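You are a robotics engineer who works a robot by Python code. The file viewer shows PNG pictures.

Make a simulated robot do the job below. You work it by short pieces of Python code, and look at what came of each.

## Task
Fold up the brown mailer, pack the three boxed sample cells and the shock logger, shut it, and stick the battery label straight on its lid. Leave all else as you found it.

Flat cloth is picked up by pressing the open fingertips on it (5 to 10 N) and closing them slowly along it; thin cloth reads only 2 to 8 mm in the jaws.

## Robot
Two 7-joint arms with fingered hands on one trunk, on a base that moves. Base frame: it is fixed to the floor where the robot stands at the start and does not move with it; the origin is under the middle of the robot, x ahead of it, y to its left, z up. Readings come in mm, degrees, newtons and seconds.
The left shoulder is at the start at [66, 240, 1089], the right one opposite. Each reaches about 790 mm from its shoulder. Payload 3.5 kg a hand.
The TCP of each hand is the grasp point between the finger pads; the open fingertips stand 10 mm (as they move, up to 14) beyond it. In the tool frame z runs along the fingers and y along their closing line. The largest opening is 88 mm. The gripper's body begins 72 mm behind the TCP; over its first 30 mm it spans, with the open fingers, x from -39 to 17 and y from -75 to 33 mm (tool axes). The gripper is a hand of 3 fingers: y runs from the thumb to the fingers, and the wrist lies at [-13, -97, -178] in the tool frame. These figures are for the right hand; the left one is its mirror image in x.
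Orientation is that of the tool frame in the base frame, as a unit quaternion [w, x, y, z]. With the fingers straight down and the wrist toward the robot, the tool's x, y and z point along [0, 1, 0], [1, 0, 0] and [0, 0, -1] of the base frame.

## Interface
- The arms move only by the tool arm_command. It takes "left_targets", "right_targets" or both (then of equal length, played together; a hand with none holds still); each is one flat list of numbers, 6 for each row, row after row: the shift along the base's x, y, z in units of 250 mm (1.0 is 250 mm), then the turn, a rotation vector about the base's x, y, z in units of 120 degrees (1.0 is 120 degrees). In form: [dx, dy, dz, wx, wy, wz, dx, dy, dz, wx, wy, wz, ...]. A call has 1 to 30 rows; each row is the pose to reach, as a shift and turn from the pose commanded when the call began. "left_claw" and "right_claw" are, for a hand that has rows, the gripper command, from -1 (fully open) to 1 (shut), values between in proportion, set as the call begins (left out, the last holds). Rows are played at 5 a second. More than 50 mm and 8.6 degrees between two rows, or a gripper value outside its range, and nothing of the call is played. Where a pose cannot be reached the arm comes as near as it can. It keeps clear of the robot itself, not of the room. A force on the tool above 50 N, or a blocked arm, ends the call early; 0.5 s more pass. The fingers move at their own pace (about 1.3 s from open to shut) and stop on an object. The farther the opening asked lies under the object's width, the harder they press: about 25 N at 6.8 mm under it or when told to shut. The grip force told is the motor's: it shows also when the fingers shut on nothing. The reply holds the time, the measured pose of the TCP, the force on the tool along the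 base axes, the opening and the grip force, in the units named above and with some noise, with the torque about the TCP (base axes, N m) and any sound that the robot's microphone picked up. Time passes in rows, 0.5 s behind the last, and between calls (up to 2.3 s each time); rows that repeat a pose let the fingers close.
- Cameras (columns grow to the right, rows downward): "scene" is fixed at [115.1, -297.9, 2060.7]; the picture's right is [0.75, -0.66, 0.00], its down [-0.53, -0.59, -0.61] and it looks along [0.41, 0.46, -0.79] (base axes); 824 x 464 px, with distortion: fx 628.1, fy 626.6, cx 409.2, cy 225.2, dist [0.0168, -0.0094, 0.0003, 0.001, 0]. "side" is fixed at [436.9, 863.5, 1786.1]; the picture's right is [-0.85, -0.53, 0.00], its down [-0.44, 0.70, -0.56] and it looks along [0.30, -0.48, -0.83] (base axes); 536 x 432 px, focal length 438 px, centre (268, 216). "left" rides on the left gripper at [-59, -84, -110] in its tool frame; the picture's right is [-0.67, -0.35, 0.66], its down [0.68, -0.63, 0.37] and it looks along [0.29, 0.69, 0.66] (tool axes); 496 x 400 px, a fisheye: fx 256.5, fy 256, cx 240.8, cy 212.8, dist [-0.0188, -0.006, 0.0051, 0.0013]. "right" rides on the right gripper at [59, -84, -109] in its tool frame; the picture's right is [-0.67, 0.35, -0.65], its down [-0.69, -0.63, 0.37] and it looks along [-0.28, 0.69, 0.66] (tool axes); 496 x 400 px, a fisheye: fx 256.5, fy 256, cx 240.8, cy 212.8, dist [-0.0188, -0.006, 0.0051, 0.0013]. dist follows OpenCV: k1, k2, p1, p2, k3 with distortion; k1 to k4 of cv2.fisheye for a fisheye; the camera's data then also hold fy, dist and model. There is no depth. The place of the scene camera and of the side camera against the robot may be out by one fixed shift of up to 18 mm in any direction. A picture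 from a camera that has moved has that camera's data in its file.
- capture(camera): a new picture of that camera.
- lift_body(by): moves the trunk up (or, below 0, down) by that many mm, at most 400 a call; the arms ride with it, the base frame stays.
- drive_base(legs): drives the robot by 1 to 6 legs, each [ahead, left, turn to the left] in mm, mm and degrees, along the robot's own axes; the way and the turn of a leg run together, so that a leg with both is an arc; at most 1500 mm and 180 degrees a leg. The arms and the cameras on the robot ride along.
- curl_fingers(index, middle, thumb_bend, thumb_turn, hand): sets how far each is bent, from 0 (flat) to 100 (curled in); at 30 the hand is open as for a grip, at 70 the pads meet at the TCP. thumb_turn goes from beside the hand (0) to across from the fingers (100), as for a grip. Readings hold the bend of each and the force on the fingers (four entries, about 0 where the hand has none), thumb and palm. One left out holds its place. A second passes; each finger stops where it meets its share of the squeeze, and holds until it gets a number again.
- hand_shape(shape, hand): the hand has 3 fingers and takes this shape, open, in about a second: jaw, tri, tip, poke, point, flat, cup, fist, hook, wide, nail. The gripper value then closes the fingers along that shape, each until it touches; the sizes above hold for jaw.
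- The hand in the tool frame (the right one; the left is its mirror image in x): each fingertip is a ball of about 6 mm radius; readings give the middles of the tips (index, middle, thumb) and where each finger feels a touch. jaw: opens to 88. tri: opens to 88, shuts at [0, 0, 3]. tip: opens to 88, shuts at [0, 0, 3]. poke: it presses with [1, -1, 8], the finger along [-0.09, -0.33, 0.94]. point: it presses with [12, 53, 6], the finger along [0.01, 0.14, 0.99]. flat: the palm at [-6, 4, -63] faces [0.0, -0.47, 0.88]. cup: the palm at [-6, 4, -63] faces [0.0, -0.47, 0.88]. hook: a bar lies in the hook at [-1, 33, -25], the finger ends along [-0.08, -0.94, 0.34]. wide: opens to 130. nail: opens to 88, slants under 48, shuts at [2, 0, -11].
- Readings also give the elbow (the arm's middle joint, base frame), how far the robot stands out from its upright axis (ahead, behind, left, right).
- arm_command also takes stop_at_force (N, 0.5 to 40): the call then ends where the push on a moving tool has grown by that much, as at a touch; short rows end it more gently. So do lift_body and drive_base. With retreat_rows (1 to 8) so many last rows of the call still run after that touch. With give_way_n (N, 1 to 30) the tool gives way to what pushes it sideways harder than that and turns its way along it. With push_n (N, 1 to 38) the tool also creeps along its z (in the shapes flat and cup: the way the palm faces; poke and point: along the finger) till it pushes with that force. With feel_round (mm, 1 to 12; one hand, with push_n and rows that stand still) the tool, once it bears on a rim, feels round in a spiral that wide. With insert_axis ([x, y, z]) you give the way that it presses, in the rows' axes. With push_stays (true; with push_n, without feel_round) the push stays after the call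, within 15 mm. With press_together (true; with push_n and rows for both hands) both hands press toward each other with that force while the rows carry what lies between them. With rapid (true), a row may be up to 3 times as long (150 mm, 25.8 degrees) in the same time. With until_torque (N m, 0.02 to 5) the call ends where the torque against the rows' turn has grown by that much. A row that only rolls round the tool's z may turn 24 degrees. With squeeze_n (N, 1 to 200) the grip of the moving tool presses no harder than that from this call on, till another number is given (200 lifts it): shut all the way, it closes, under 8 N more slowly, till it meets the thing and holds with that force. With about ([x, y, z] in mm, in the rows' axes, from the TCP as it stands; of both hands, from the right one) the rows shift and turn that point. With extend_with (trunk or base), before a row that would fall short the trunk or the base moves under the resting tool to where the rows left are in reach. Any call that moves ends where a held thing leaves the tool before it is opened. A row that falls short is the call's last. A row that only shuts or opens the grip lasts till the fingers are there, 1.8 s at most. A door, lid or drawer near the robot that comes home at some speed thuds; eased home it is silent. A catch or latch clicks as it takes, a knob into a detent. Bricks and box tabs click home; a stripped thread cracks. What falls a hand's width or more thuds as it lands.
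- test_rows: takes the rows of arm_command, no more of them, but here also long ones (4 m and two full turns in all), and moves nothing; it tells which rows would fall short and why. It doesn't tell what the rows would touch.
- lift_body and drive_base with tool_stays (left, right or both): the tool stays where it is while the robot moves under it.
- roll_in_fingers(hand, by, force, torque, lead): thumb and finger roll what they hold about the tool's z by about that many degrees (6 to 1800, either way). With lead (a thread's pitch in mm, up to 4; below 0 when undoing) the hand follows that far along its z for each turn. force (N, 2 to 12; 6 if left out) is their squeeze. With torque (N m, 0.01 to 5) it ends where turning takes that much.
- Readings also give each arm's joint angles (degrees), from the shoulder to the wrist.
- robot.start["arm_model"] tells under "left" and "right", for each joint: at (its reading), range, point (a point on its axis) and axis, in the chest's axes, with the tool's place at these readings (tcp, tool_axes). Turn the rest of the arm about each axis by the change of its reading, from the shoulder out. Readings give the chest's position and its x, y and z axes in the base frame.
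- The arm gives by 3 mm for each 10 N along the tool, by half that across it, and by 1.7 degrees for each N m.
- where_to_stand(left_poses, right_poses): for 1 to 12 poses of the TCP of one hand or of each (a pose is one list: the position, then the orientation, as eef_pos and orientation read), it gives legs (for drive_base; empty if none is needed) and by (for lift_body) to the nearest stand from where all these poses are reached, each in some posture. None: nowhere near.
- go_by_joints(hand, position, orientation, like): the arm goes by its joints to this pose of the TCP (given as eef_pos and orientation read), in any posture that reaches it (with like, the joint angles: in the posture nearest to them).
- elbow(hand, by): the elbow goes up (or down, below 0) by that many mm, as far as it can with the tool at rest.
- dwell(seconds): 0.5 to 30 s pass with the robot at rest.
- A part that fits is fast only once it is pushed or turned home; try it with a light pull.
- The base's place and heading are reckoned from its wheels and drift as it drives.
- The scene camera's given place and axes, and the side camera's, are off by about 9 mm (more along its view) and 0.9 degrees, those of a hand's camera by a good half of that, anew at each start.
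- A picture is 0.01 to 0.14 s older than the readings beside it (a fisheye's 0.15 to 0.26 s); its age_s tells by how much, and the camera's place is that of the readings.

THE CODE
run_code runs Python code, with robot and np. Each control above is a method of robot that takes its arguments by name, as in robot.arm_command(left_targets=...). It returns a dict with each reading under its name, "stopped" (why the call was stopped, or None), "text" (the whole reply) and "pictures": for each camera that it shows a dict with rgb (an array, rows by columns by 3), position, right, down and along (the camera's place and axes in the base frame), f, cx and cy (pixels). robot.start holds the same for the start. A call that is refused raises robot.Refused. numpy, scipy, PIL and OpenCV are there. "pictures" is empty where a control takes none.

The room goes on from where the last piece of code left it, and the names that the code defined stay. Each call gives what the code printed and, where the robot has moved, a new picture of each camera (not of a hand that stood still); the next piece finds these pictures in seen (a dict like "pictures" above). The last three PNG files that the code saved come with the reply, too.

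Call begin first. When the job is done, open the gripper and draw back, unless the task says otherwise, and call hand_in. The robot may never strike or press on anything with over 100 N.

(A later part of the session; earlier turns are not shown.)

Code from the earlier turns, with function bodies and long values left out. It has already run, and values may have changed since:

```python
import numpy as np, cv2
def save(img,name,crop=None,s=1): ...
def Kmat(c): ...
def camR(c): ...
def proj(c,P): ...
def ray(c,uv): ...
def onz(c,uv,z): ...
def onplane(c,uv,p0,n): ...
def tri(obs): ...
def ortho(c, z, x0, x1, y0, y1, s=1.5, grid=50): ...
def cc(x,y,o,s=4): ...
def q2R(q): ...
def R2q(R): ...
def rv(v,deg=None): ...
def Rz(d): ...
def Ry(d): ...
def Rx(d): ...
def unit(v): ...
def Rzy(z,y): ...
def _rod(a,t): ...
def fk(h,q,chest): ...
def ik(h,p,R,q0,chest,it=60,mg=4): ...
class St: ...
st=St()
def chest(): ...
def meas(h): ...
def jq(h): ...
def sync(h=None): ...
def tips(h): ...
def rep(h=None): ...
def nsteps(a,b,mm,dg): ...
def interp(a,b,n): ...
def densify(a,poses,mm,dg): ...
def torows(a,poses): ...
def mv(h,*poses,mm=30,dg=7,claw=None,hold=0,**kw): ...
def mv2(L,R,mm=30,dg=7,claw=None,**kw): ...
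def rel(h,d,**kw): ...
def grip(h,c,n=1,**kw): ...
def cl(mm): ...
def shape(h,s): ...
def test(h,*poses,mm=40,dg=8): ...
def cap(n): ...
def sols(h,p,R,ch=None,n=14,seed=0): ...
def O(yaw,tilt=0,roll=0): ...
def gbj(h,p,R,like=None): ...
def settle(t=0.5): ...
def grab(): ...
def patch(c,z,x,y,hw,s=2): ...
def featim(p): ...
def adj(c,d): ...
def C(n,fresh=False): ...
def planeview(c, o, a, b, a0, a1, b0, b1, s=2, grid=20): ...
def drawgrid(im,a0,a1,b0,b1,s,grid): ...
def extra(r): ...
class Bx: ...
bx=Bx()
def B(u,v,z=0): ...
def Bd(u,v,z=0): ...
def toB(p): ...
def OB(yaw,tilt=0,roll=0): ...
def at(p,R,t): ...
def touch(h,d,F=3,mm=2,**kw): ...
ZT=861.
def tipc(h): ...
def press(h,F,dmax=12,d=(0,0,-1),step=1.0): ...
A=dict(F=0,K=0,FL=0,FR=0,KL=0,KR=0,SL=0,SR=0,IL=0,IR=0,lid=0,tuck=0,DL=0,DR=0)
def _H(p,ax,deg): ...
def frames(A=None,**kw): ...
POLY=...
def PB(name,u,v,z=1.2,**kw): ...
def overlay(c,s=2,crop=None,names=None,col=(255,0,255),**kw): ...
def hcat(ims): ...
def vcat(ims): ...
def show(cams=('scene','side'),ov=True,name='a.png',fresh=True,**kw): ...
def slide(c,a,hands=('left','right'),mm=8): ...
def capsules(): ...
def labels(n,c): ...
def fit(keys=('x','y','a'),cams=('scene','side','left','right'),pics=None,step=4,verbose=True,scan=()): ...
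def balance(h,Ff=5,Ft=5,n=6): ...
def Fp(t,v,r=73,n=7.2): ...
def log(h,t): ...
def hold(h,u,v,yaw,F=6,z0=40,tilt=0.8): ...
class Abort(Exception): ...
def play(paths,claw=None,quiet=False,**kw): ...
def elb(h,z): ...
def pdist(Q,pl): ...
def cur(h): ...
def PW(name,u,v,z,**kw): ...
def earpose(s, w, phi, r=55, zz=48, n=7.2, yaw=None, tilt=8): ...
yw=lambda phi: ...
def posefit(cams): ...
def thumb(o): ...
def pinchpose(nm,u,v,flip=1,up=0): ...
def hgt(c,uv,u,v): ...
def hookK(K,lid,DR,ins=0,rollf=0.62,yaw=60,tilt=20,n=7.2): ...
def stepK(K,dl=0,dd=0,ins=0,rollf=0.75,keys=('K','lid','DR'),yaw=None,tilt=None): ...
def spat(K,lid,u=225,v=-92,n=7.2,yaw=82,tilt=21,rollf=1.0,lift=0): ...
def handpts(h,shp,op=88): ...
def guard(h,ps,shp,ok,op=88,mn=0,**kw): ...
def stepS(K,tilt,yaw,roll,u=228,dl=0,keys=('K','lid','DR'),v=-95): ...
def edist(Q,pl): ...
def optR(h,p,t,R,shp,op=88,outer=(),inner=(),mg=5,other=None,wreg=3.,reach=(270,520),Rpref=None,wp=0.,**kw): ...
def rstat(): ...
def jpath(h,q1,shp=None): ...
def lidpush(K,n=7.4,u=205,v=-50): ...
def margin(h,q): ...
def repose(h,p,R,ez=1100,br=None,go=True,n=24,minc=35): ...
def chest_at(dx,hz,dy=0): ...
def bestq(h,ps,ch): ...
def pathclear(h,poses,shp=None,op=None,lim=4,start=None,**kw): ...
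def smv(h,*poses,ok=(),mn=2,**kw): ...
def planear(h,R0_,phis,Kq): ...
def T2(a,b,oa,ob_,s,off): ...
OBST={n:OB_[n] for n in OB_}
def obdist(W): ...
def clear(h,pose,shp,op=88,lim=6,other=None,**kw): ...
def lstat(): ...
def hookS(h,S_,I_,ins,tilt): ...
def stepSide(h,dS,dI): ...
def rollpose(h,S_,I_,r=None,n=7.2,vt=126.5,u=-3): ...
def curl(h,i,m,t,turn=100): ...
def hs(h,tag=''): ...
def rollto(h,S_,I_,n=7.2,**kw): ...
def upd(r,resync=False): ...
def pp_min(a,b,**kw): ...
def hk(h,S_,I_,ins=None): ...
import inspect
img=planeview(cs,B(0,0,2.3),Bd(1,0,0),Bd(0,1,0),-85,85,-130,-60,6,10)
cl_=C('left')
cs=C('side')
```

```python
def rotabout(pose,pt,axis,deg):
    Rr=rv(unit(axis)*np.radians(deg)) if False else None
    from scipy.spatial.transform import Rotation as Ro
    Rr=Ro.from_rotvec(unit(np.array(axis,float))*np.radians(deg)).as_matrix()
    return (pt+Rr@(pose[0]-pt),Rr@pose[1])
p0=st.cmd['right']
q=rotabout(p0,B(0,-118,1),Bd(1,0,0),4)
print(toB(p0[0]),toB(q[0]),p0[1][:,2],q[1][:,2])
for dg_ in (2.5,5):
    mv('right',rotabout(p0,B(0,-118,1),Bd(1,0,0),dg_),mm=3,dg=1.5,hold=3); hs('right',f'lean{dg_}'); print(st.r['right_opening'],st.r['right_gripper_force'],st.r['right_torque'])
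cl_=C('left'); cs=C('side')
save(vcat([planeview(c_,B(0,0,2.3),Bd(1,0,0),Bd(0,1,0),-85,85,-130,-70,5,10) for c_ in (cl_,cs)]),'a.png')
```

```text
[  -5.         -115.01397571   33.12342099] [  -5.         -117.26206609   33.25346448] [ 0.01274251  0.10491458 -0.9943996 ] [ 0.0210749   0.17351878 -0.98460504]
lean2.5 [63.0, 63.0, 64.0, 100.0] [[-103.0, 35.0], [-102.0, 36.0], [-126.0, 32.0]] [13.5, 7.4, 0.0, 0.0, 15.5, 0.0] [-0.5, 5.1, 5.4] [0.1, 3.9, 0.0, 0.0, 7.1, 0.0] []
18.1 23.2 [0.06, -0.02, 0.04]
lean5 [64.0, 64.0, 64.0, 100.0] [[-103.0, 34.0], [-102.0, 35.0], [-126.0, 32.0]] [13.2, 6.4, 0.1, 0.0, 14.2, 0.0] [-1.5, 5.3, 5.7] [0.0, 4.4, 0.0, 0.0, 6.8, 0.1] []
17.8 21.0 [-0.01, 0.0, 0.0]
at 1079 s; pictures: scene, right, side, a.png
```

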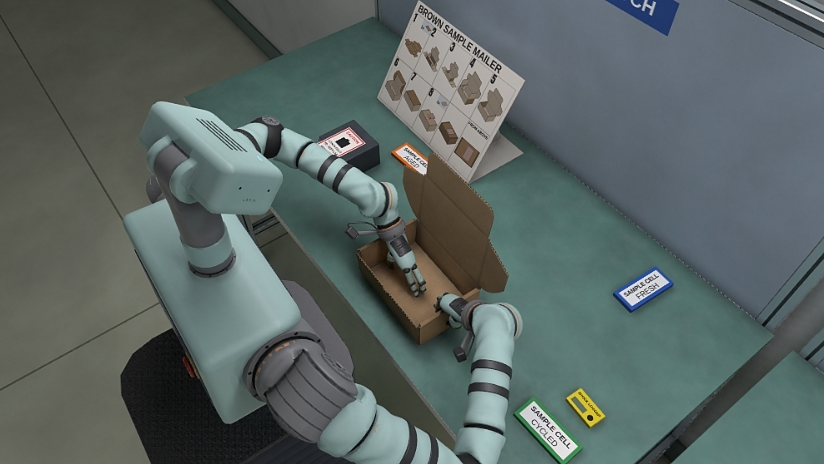

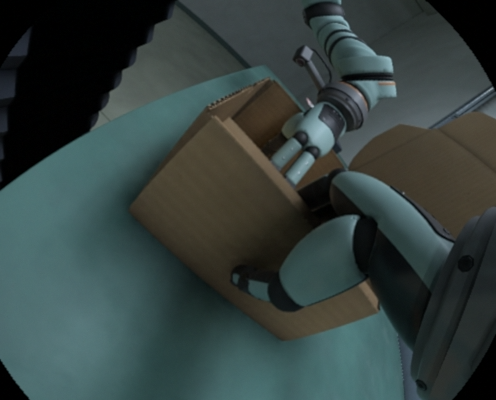

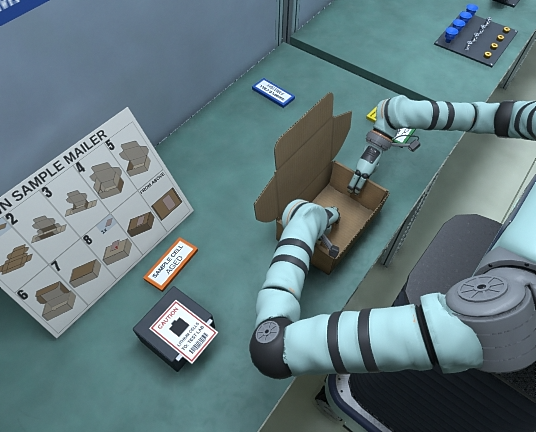

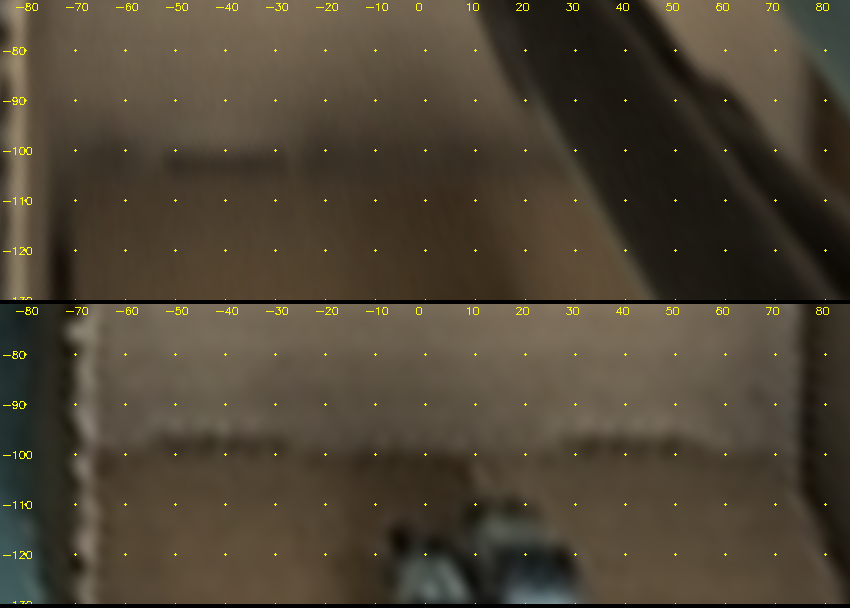

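```python
rel('right',Bd(0,0,1.5),hold=3); hs('right','up'); print(st.r['right_opening'],st.r['right_gripper_force'])
grip('right',cl(8),5); hs('right','grip'); print(st.r['right_opening'],st.r['right_gripper_force'])
cl_=C('left'); cs=C('side')
save(vcat([planeview(c_,B(0,0,2.3),Bd(1,0,0),Bd(0,1,0),-85,85,-130,-70,5,10) for c_ in (cl_,cs)]),'a.png')
print(st.r['text'])
```

```text
up [65.0, 64.0, 65.0, 100.0] [[-105.0, 34.0], [-104.0, 34.0], [-125.0, 31.0]] [11.1, 5.3, 0.1, 0.1, 11.8, 0.0] [0.5, 4.6, 2.6] [0.0, 3.4, 0.0, 0.0, 8.3, 0.0] []
16.7 19.1
grip [68.0, 68.0, 67.0, 100.0] [[-107.0, 33.0], [-105.0, 34.0], [-124.0, 30.0]] [7.8, 3.9, 0.0, 0.1, 10.5, 0.0] [-0.9, 1.1, 1.4] [0.0, 2.8, 0.0, 0.0, 9.0, 0.0] []
11.5 14.4
time: 1083.5
left_eef_pos: [605.1, 303.6, 872.2]
left_orientation: [0.013, 1.0, -0.026, 0.002]
left_contact_force: [1.0, -0.3, 12.9]
left_mean force: [0.63, 0.11, 12.14]
left_torque: [0.29, 0.0, 0.04]
left_opening: 77.9
left_gripper_force: 0.1
left_shape: jaw
left_bend: [30.0, 30.0, 38.0, 97.0]
left_finger forces: [0.0, 2.8, 0.0, 0.0, 9.0, 0.0]
left_fingertips: [[-5.0, 48.8, 2.1], [8.7, 49.8, 2.7], [-0.7, -45.9, 0.4]]
left_touch: [-, [8.5, 51.3, 10.4], [-3.9, -51.7, 6.1]]
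left_joint angles: [51.8, 46.0, -69.0, 105.3, 90.5, -52.5, -11.3]
left_elbow: [523.8, 666.9, 1106.5]
right_eef_pos: [591.4, 152.6, 893.7]
right_orientation: [0.006, 0.059, 0.994, 0.096]
right_contact_force: [-0.9, 1.1, 1.4]
right_mean force: [-1.08, 2.36, 1.05]
right_torque: [-0.01, 0.0, 0.01]
right_opening: 11.5
right_gripper_force: 14.4
right_shape: jaw
right_bend: [68.0, 68.0, 67.0, 100.0]
right_finger forces: [7.8, 3.9, 0.0, 0.1, 10.5, 0.0]
right_fingertips: [[3.4, 10.0, 2.1], [-10.1, 12.0, 0.9], [-1.0, -7.0, 1.4]]
right_touch: [[4.6, 5.9, 1.5], [-10.2, 7.7, 0.8], [-0.9, -1.9, 2.7]]
right_joint angles: [28.2, 42.0, -34.7, 104.4, 106.8, -76.7, -30.5]
right_elbow: [344.2, -133.0, 1034.5]
right joints allow a turn about the tool's z of: [130.0, -210.0]
trunk travel left (down, up): [-309.0, 146.0]
robot x, y, heading: [216.1, 298.3, -7.1]
stands out: [459.0, 264.0, 465.0, 494.0]
chest position: [207.8, 303.3, 1232.7]
chest axes: [[0.991, -0.1202, -0.0594], [0.1204, 0.9927, 0.0], [0.059, -0.0072, 0.9982]]
at 1084 s; pictures: scene, right, side, a.png
```

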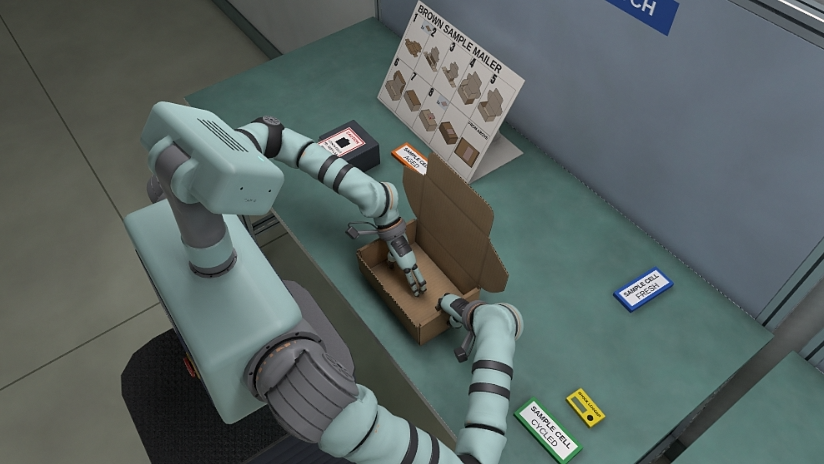

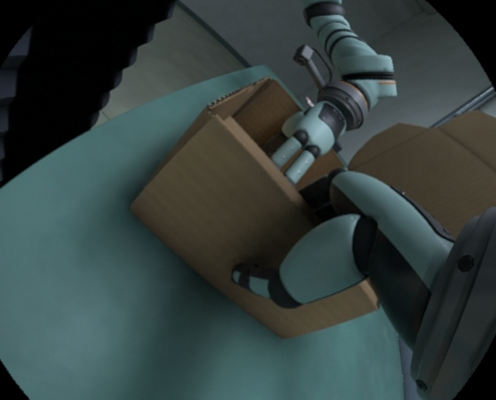

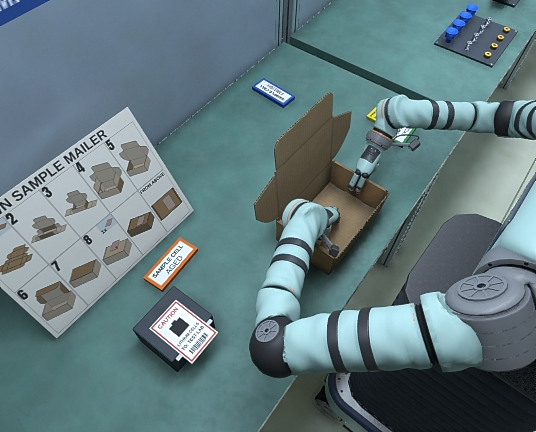

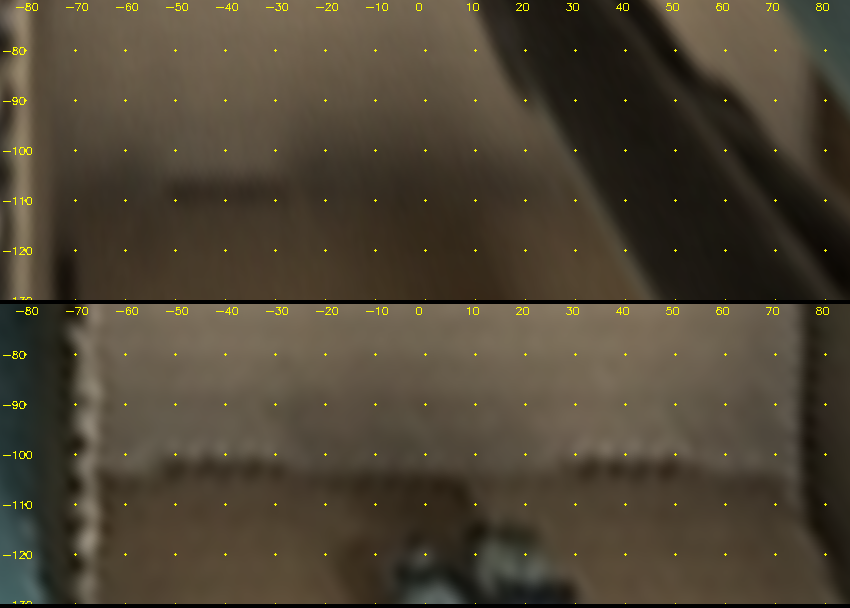

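```python
grip('right',1,6,squeeze_n=20); hs('right','shut'); print(st.r['right_opening'],st.r['right_gripper_force'])
cl_=C('left'); cs=C('side')
i1=vcat([planeview(c_,B(0,0,2.3),Bd(1,0,0),Bd(0,1,0),-85,85,-130,-80,5,10) for c_ in (cl_,cs)])
p1=st.cmd['right']
q=rotabout(p1,B(0,-118,1),Bd(1,0,0),-3)
mv('right',(q[0]+Bd(0,0,-1.5),q[1]),mm=3,dg=1.5,hold=3); hs('right','back'); print(st.r['right_opening'],st.r['right_gripper_force'])
cl_=C('left'); cs=C('side')
save(vcat([i1]+[planeview(c_,B(0,0,2.3),Bd(1,0,0),Bd(0,1,0),-85,85,-130,-80,5,10) for c_ in (cl_,cs)]),'a.png')
print(st.r.keys())
```

```text
shut [68.0, 68.0, 68.0, 100.0] [[-107.0, 32.0], [-106.0, 33.0], [-124.0, 30.0]] [11.7, 6.3, 0.1, 0.0, 16.7, 0.0] [2.5, 1.4, 2.0] [0.0, 3.9, 0.0, 0.0, 8.5, 0.0] []
9.1 20.5
back [68.0, 68.0, 68.0, 100.0] [[-107.0, 31.0], [-106.0, 32.0], [-124.0, 30.0]] [11.4, 5.9, 0.0, 0.0, 17.3, 0.0] [2.6, -0.6, 3.9] [0.0, 3.7, 0.0, 0.0, 7.9, 0.1] []
9.0 20.0
dict_keys(['stopped', 'text', 'time', 'left_eef_pos', 'left_orientation', 'left_contact_force', 'left_mean force', 'left_torque', 'left_opening', 'left_gripper_force', 'left_shape', 'left_bend', 'left_finger forces', 'left_fingertips', 'left_touch', 'left_joint angles', 'left_elbow', 'right_eef_pos', 'right_orientation', 'right_contact_force', 'right_mean force', 'right_torque', 'right_opening', 'right_gripper_force', 'right_shape', 'right_bend', 'right_finger forces', 'right_fingertips', 'right_touch', 'right_joint angles', 'right_elbow', "right joints allow a turn about the tool's z of", 'trunk travel left (down, up)', 'robot x, y, heading', 'stands out', 'chest position', 'chest axes', 'pictures'])
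at 1089 s; pictures: scene, side, a.png
```

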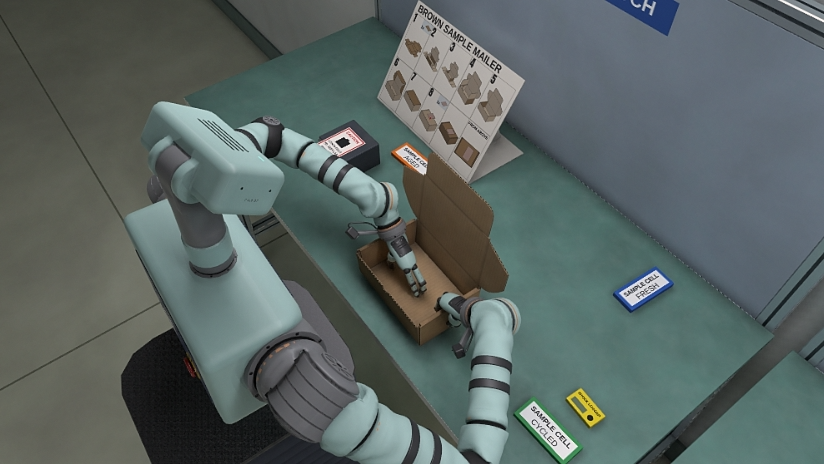

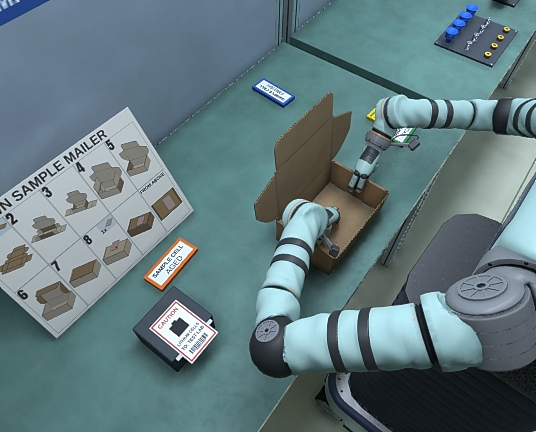

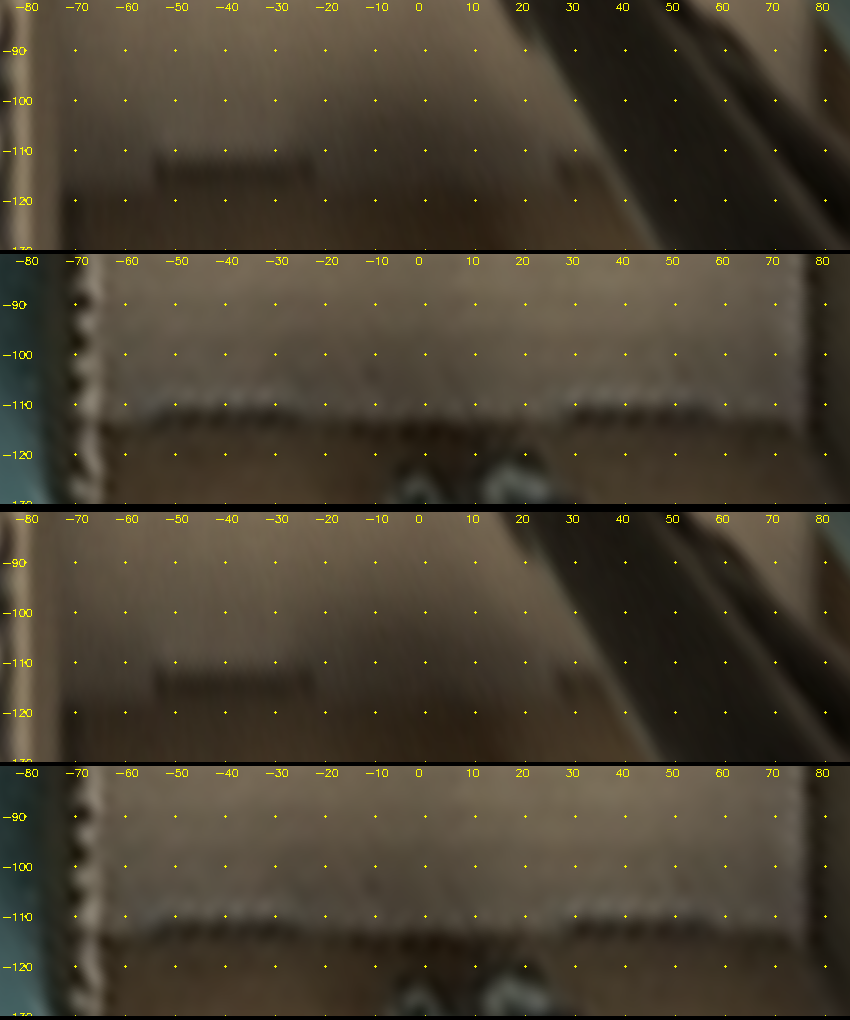

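```python
grip('right',cl(40),4,squeeze_n=200); hs('right','open')
rel('right',Bd(0,0,80),mm=15)
A.update(SR=89,IR=180,FR=90,KR=90)
cl_=C('left'); cs=C('side')
save(vcat([planeview(c_,B(0,0,2.3),Bd(1,0,0),Bd(0,1,0),-85,85,-130,-80,5,10) for c_ in (cl_,cs)]),'a.png')
save(cl_['rgb'],'b.png',None,2)
```

```text
open [52.0, 52.0, 53.0, 100.0] [[-92.0, 34.0], [-91.0, 36.0], [-144.0, 28.0]] [0.0, 0.0, 0.1, 0.0, 0.0, 0.0] [-0.7, 0.0, -0.5] [0.0, 6.9, 0.0, 0.1, 4.7, 0.0] []
at 1096 s; pictures: scene, right, side, a.png, b.png
```

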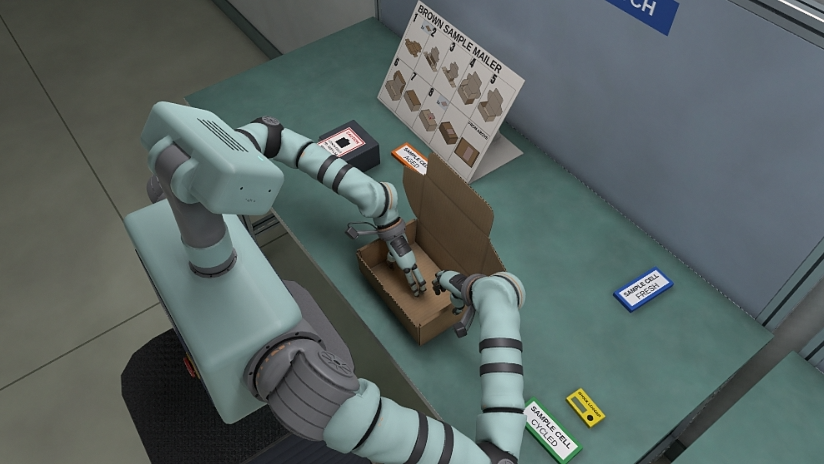

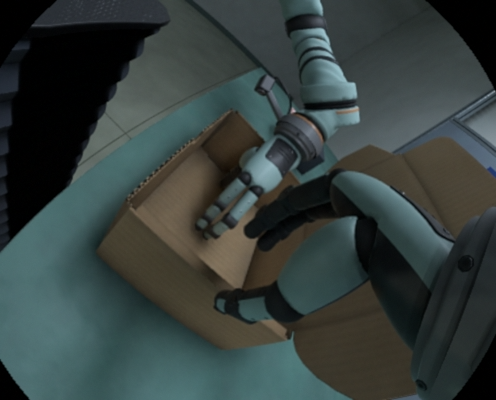

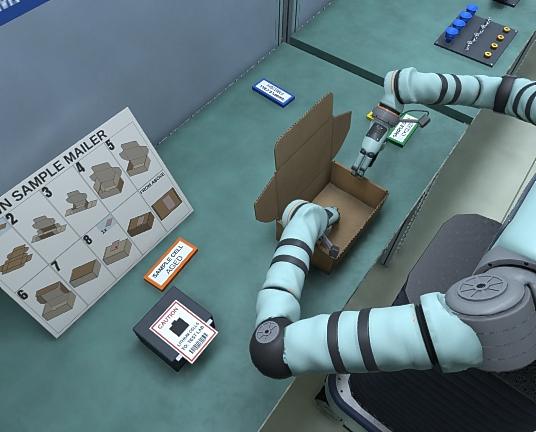

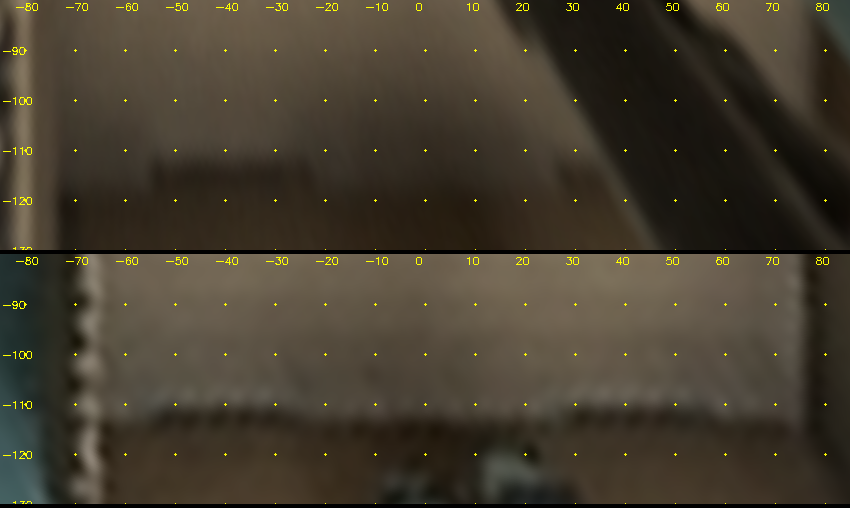

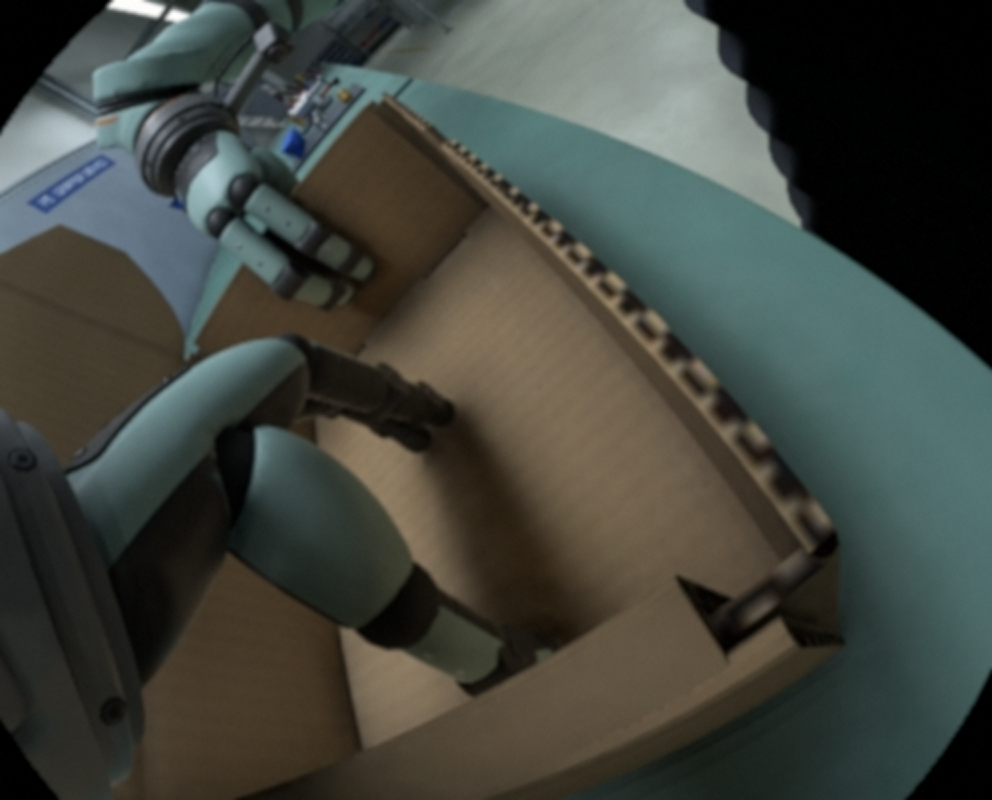

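```python
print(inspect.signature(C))
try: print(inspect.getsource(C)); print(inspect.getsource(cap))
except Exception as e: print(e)
cl_=C('left',fresh=True); cs=C('side',fresh=True)
save(vcat([planeview(c_,B(0,0,2.3),Bd(1,0,0),Bd(0,1,0),-85,85,-130,-80,5,10) for c_ in (cl_,cs)]),'a.png')
save(cl_['rgb'],'b.png',None,2)
print(toB(tips('right')))
```

```text
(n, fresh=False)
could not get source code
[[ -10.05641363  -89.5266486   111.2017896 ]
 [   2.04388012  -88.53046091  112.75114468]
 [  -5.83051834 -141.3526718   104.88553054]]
at 1098 s; pictures: a.png, b.png
```

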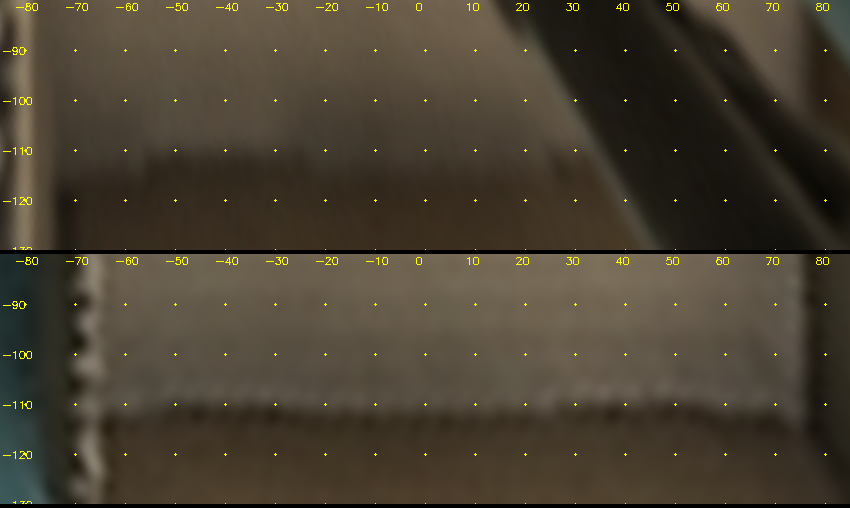

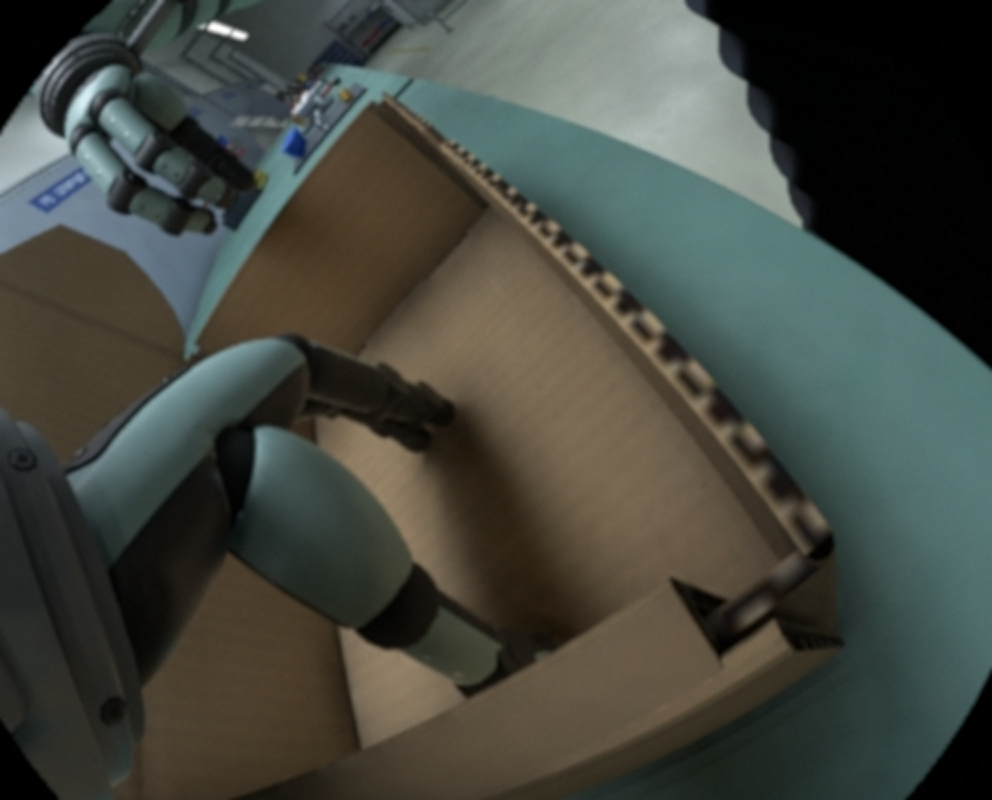

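```python
def Fc(n): return C(n,fresh=True)
rel('left',Bd(0,0,30),mm=10)
rel('left',Bd(0,0,100),mm=25)
rel('right',Bd(0,-60,50),mm=25)
rel('left',Bd(-10,110,30),mm=25)
cL,cR,cS,cD=Fc('left'),Fc('right'),Fc('scene'),Fc('side')
save(hcat([overlay(cL,2),overlay(cR,2)]),'a.png')
save(hcat([overlay(cS,4,(340,140,530,360)),overlay(cD,4,(240,80,400,300))]),'b.png')
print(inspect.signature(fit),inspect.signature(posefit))
```

```text
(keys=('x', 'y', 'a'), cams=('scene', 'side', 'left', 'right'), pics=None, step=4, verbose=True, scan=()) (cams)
at 1105 s; pictures: scene, right, left, side, a.png, b.png
```

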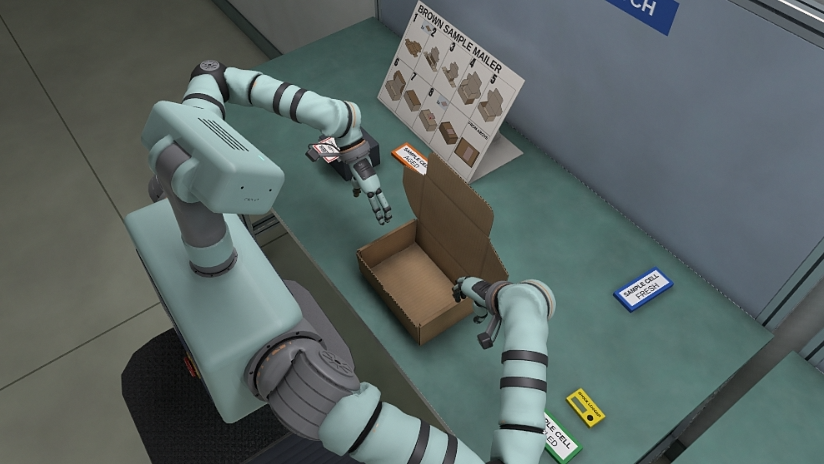

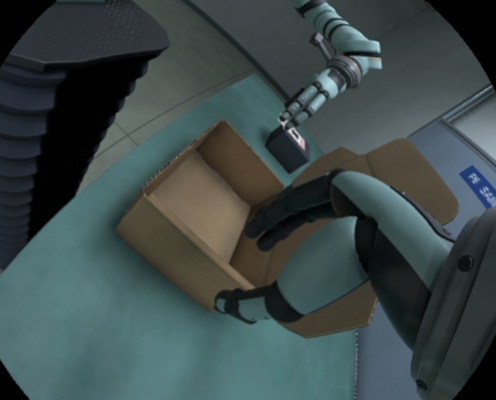

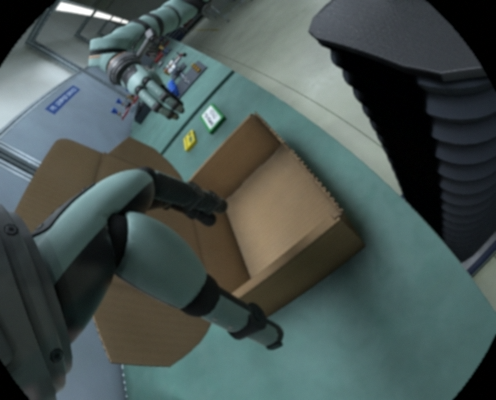

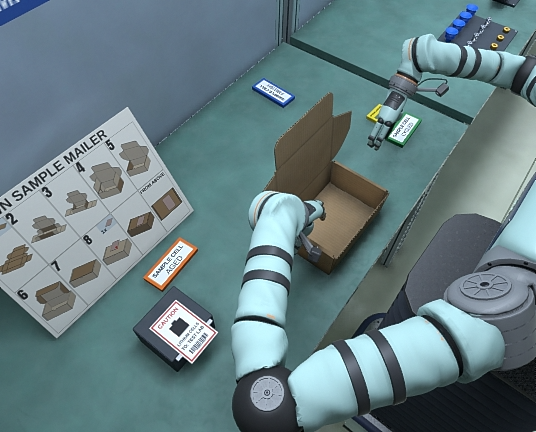

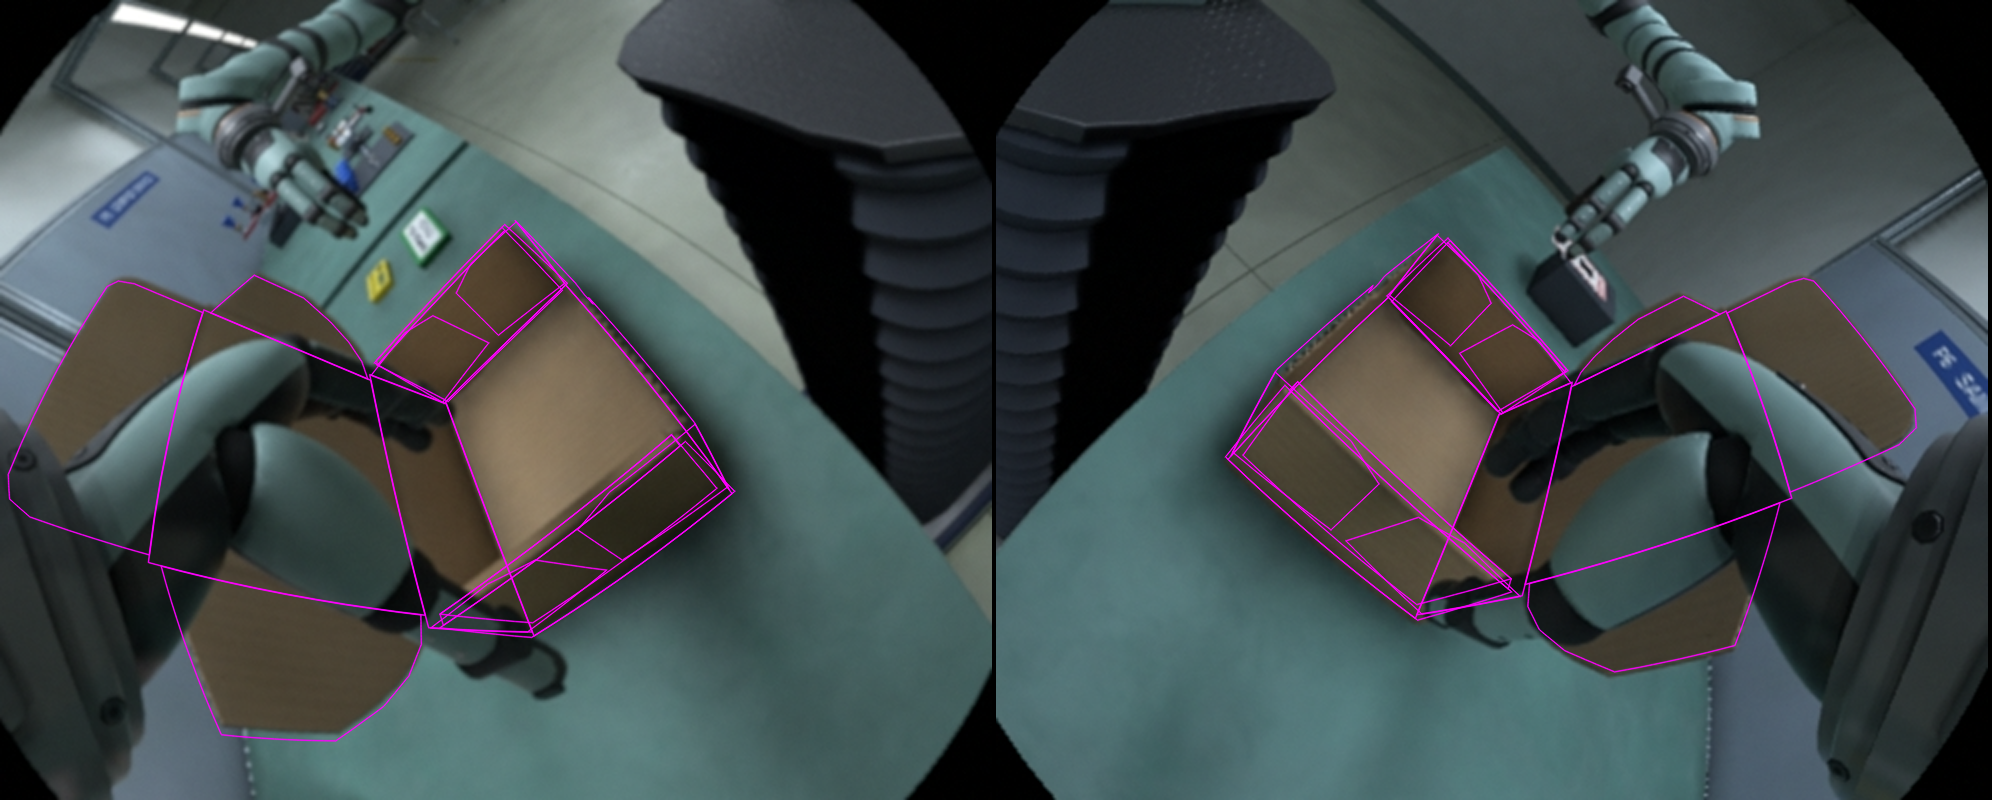

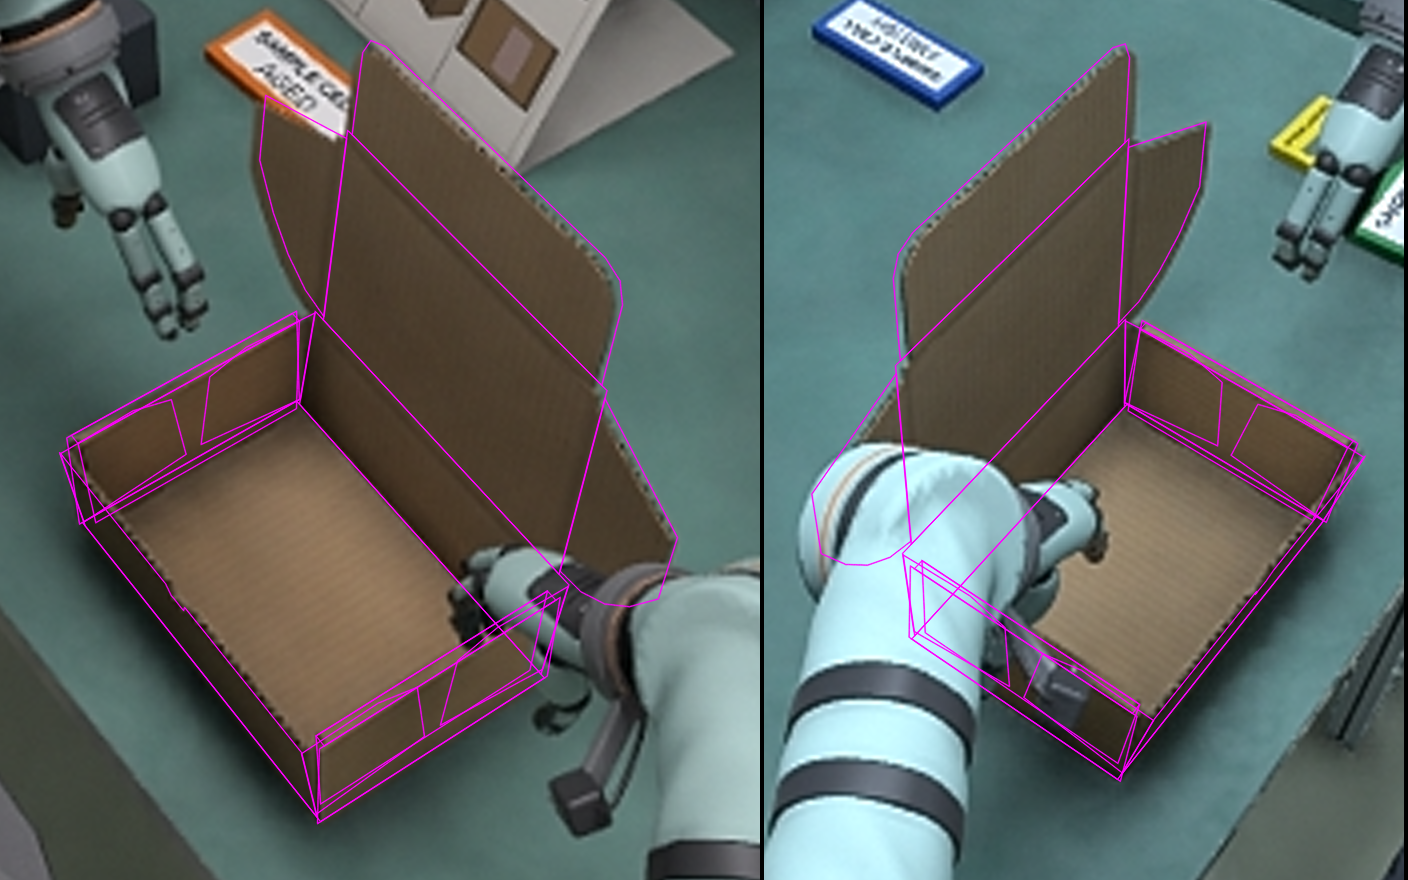

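```python
fit(('x','y','a','F','K','lid','DL','DR','tuck'),step=2)
print(A,bx.c,bx.a)
print(OBST)
```

```text
fit {'x': 610.5, 'y': 266.6, 'a': -6.6, 'F': 85.2, 'K': 81.8, 'lid': 2.8, 'DL': 4.1, 'DR': 8.2, 'tuck': 2.2}
{'F': 85.1875, 'K': 81.8125, 'FL': 90, 'FR': 90, 'KL': 90, 'KR': 90, 'SL': 88.5, 'SR': 89, 'IL': 180, 'IR': 180, 'lid': 2.75, 'tuck': 2.25, 'DL': 4.125, 'DR': 8.25} [610.55  266.625] -6.624999999999998
{'disp': {'c': array([757.98050516, 689.91039654, 934.65090461]), 'a': np.float64(-95.32171717699369), 'l': np.float64(115.88358969628922), 'w': np.float64(107.48754449242348)}, 'label': {'c': array([728.93856001, 692.57698305, 935.49854041]), 'a': np.float64(-95.48778255212834), 'l': np.float64(77.25363778475851), 'w': np.float64(114.50423577991894)}, 'aged': {'c': array([875.07563775, 566.10333732, 873.14871632]), 'a': np.float64(-91.52352258739428), 'l': np.float64(130.17166951693073), 'w': np.float64(55.44330997107068)}, 'fresh': {'c': array([983.55338091, -74.22852407, 871.72471858]), 'a': np.float64(-100.8839070283951), 'l': np.float64(53.71549103529764), 'w': np.float64(129.78675038993148)}, 'logger': {'c': array([ 667.12863547, -159.94350718,  873.61672613]), 'a': np.float64(-100.73315725700522), 'l': np.float64(68.49849255308125), 'w': np.float64(37.87864780190736)}, 'cycled': {'c': array([ 577.5613196 , -139.63368965,  871.83380991]), 'a': np.float64(-93.83712809060795), 'l': np.float64(128.12791182850322), 'w': np.float64(54.47624894996641)}}
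at 1105 s; pictures: none, as the robot has not moved
```

```python
print(cur('right')[0] if False else '', st.cmd['right'][0], st.cmd['left'][0])
g=OBST['cycled']
ch=chest()
for yaw in (-3.8,):
    for z in (ZT+10,ZT+120,ZT+160):
        print('pick',yaw,z,bestq('right',(np.array([*g['c'][:2],z]),O(yaw)),ch))
for yaw in (0,90):
    for z in (12,60,130):
        ps=(B(5,0,z),OB(yaw)); print('place',yaw,z,bestq('right',ps,ch),bestq('left',(ps[0],OB(-yaw)),ch),clear('right',ps,'jaw',70,lim=25))
print(test('right',(np.array([*g['c'][:2],ZT+140]),O(-3.8)),(np.array([*g['c'][:2],ZT+10]),O(-3.8)),(np.array([*g['c'][:2],ZT+130]),O(-3.8)),(B(5,0,130),OB(0)),(B(5,0,12),OB(0))))
```

```text
[ 584.85911683   94.2038442  1024.20600732] [ 606.56371371  414.46244485 1025.9725    ]
pick -3.8 871.0 (33, 4)
pick -3.8 981.0 (23, 4)
pick -3.8 1021.0 (21, 4)
place 0 12 (37, 4) (33, 4) {'index1-base': 11.2, 'index2-base': 0.7, 'middle1-base': 13.2, 'middle2-base': 0.7, 'thumb1-base': 15.2, 'thumb2-base': 1.7, 'flange-F': 17.9, 'cam-F': 20.0, 'index1-K': 23.0, 'index2-K': 23.5, 'middle0-K': 19.2, 'middle1-K': 19.5, 'middle2-K': 20.0, 'index1-table': 13.5, 'index2-table': 3.0, 'middle1-table': 15.5, 'middle2-table': 3.0, 'thumb1-table': 17.5, 'thumb2-table': 4.0}
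place 0 60 (32, 4) (28, 4) {}
place 0 130 (27, 4) (22, 4) {}
place 90 12 (49, 4) (47, 4) {'index1-base': 11.2, 'index2-base': 0.7, 'middle1-base': 13.2, 'middle2-base': 0.7, 'thumb1-base': 15.2, 'thumb2-base': 1.7, 'index1-table': 13.5, 'index2-table': 3.0, 'middle1-table': 15.5, 'middle2-table': 3.0, 'thumb1-table': 17.5, 'thumb2-table': 4.0}
place 90 60 (44, 4) (42, 4) {}
place 90 130 (39, 4) (37, 4) {}
every row is in reach
right fingertips at the last pose, as now bent (base frame): [[641.0, 267.0, 868.0], [639.0, 253.0, 869.0], [587.0, 267.0, 869.0]]
at 1105 s; pictures: scene, side
```

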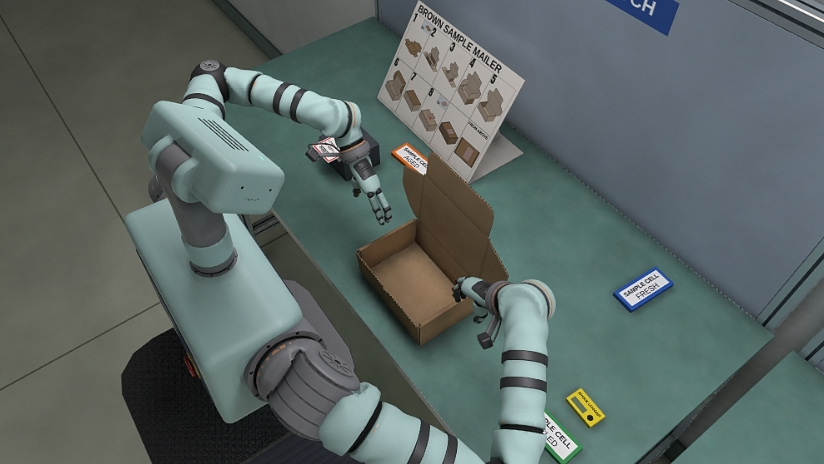

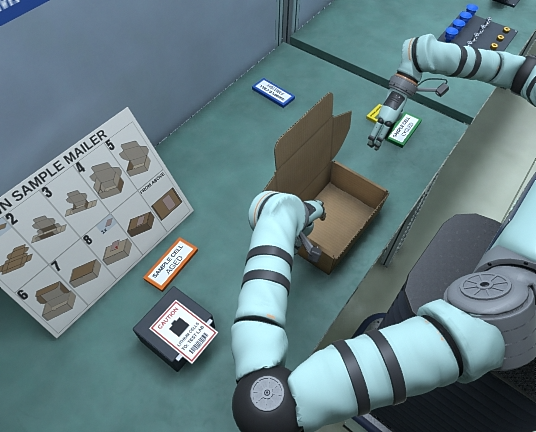

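```python
rel('left',Bd(-10,60,0),mm=25)
g=OBST['cycled']
smv('right',(np.array([*g['c'][:2],ZT+140]),O(-3.8)),claw=cl(76),mm=30,dg=7)
smv('right',(np.array([*g['c'][:2],ZT+70]),O(-3.8)),mm=25)
settle()
cR=Fc('right')
def objview(c,g,z=None,s=4,m=90):
    a=np.radians(g['a']); ex=np.array([np.cos(a),np.sin(a),0]); ey=np.array([-np.sin(a),np.cos(a),0])
    o=g['c'].copy(); 
    if z is not None: o[2]=z
    im=planeview(c,o,ex,ey,-m,m,-m*0.7,m*0.7,s,10)
    return im
save(hcat([objview(cR,g),objview(Fc('scene'),g)]),'a.png')
print(st.r['right_joint angles'],st.r['right_elbow'],st.r['right_fingertips'])
```

```text
[-0.3, 75.3, -11.4, 117.7, 65.9, -60.1, 50.5] [201.0, -230.7, 1150.3] [[5.0, 43.9, 3.8], [-8.8, 43.6, 2.7], [0.1, -44.9, 3.9]]
at 1113 s; pictures: scene, right, left, side, a.png
```

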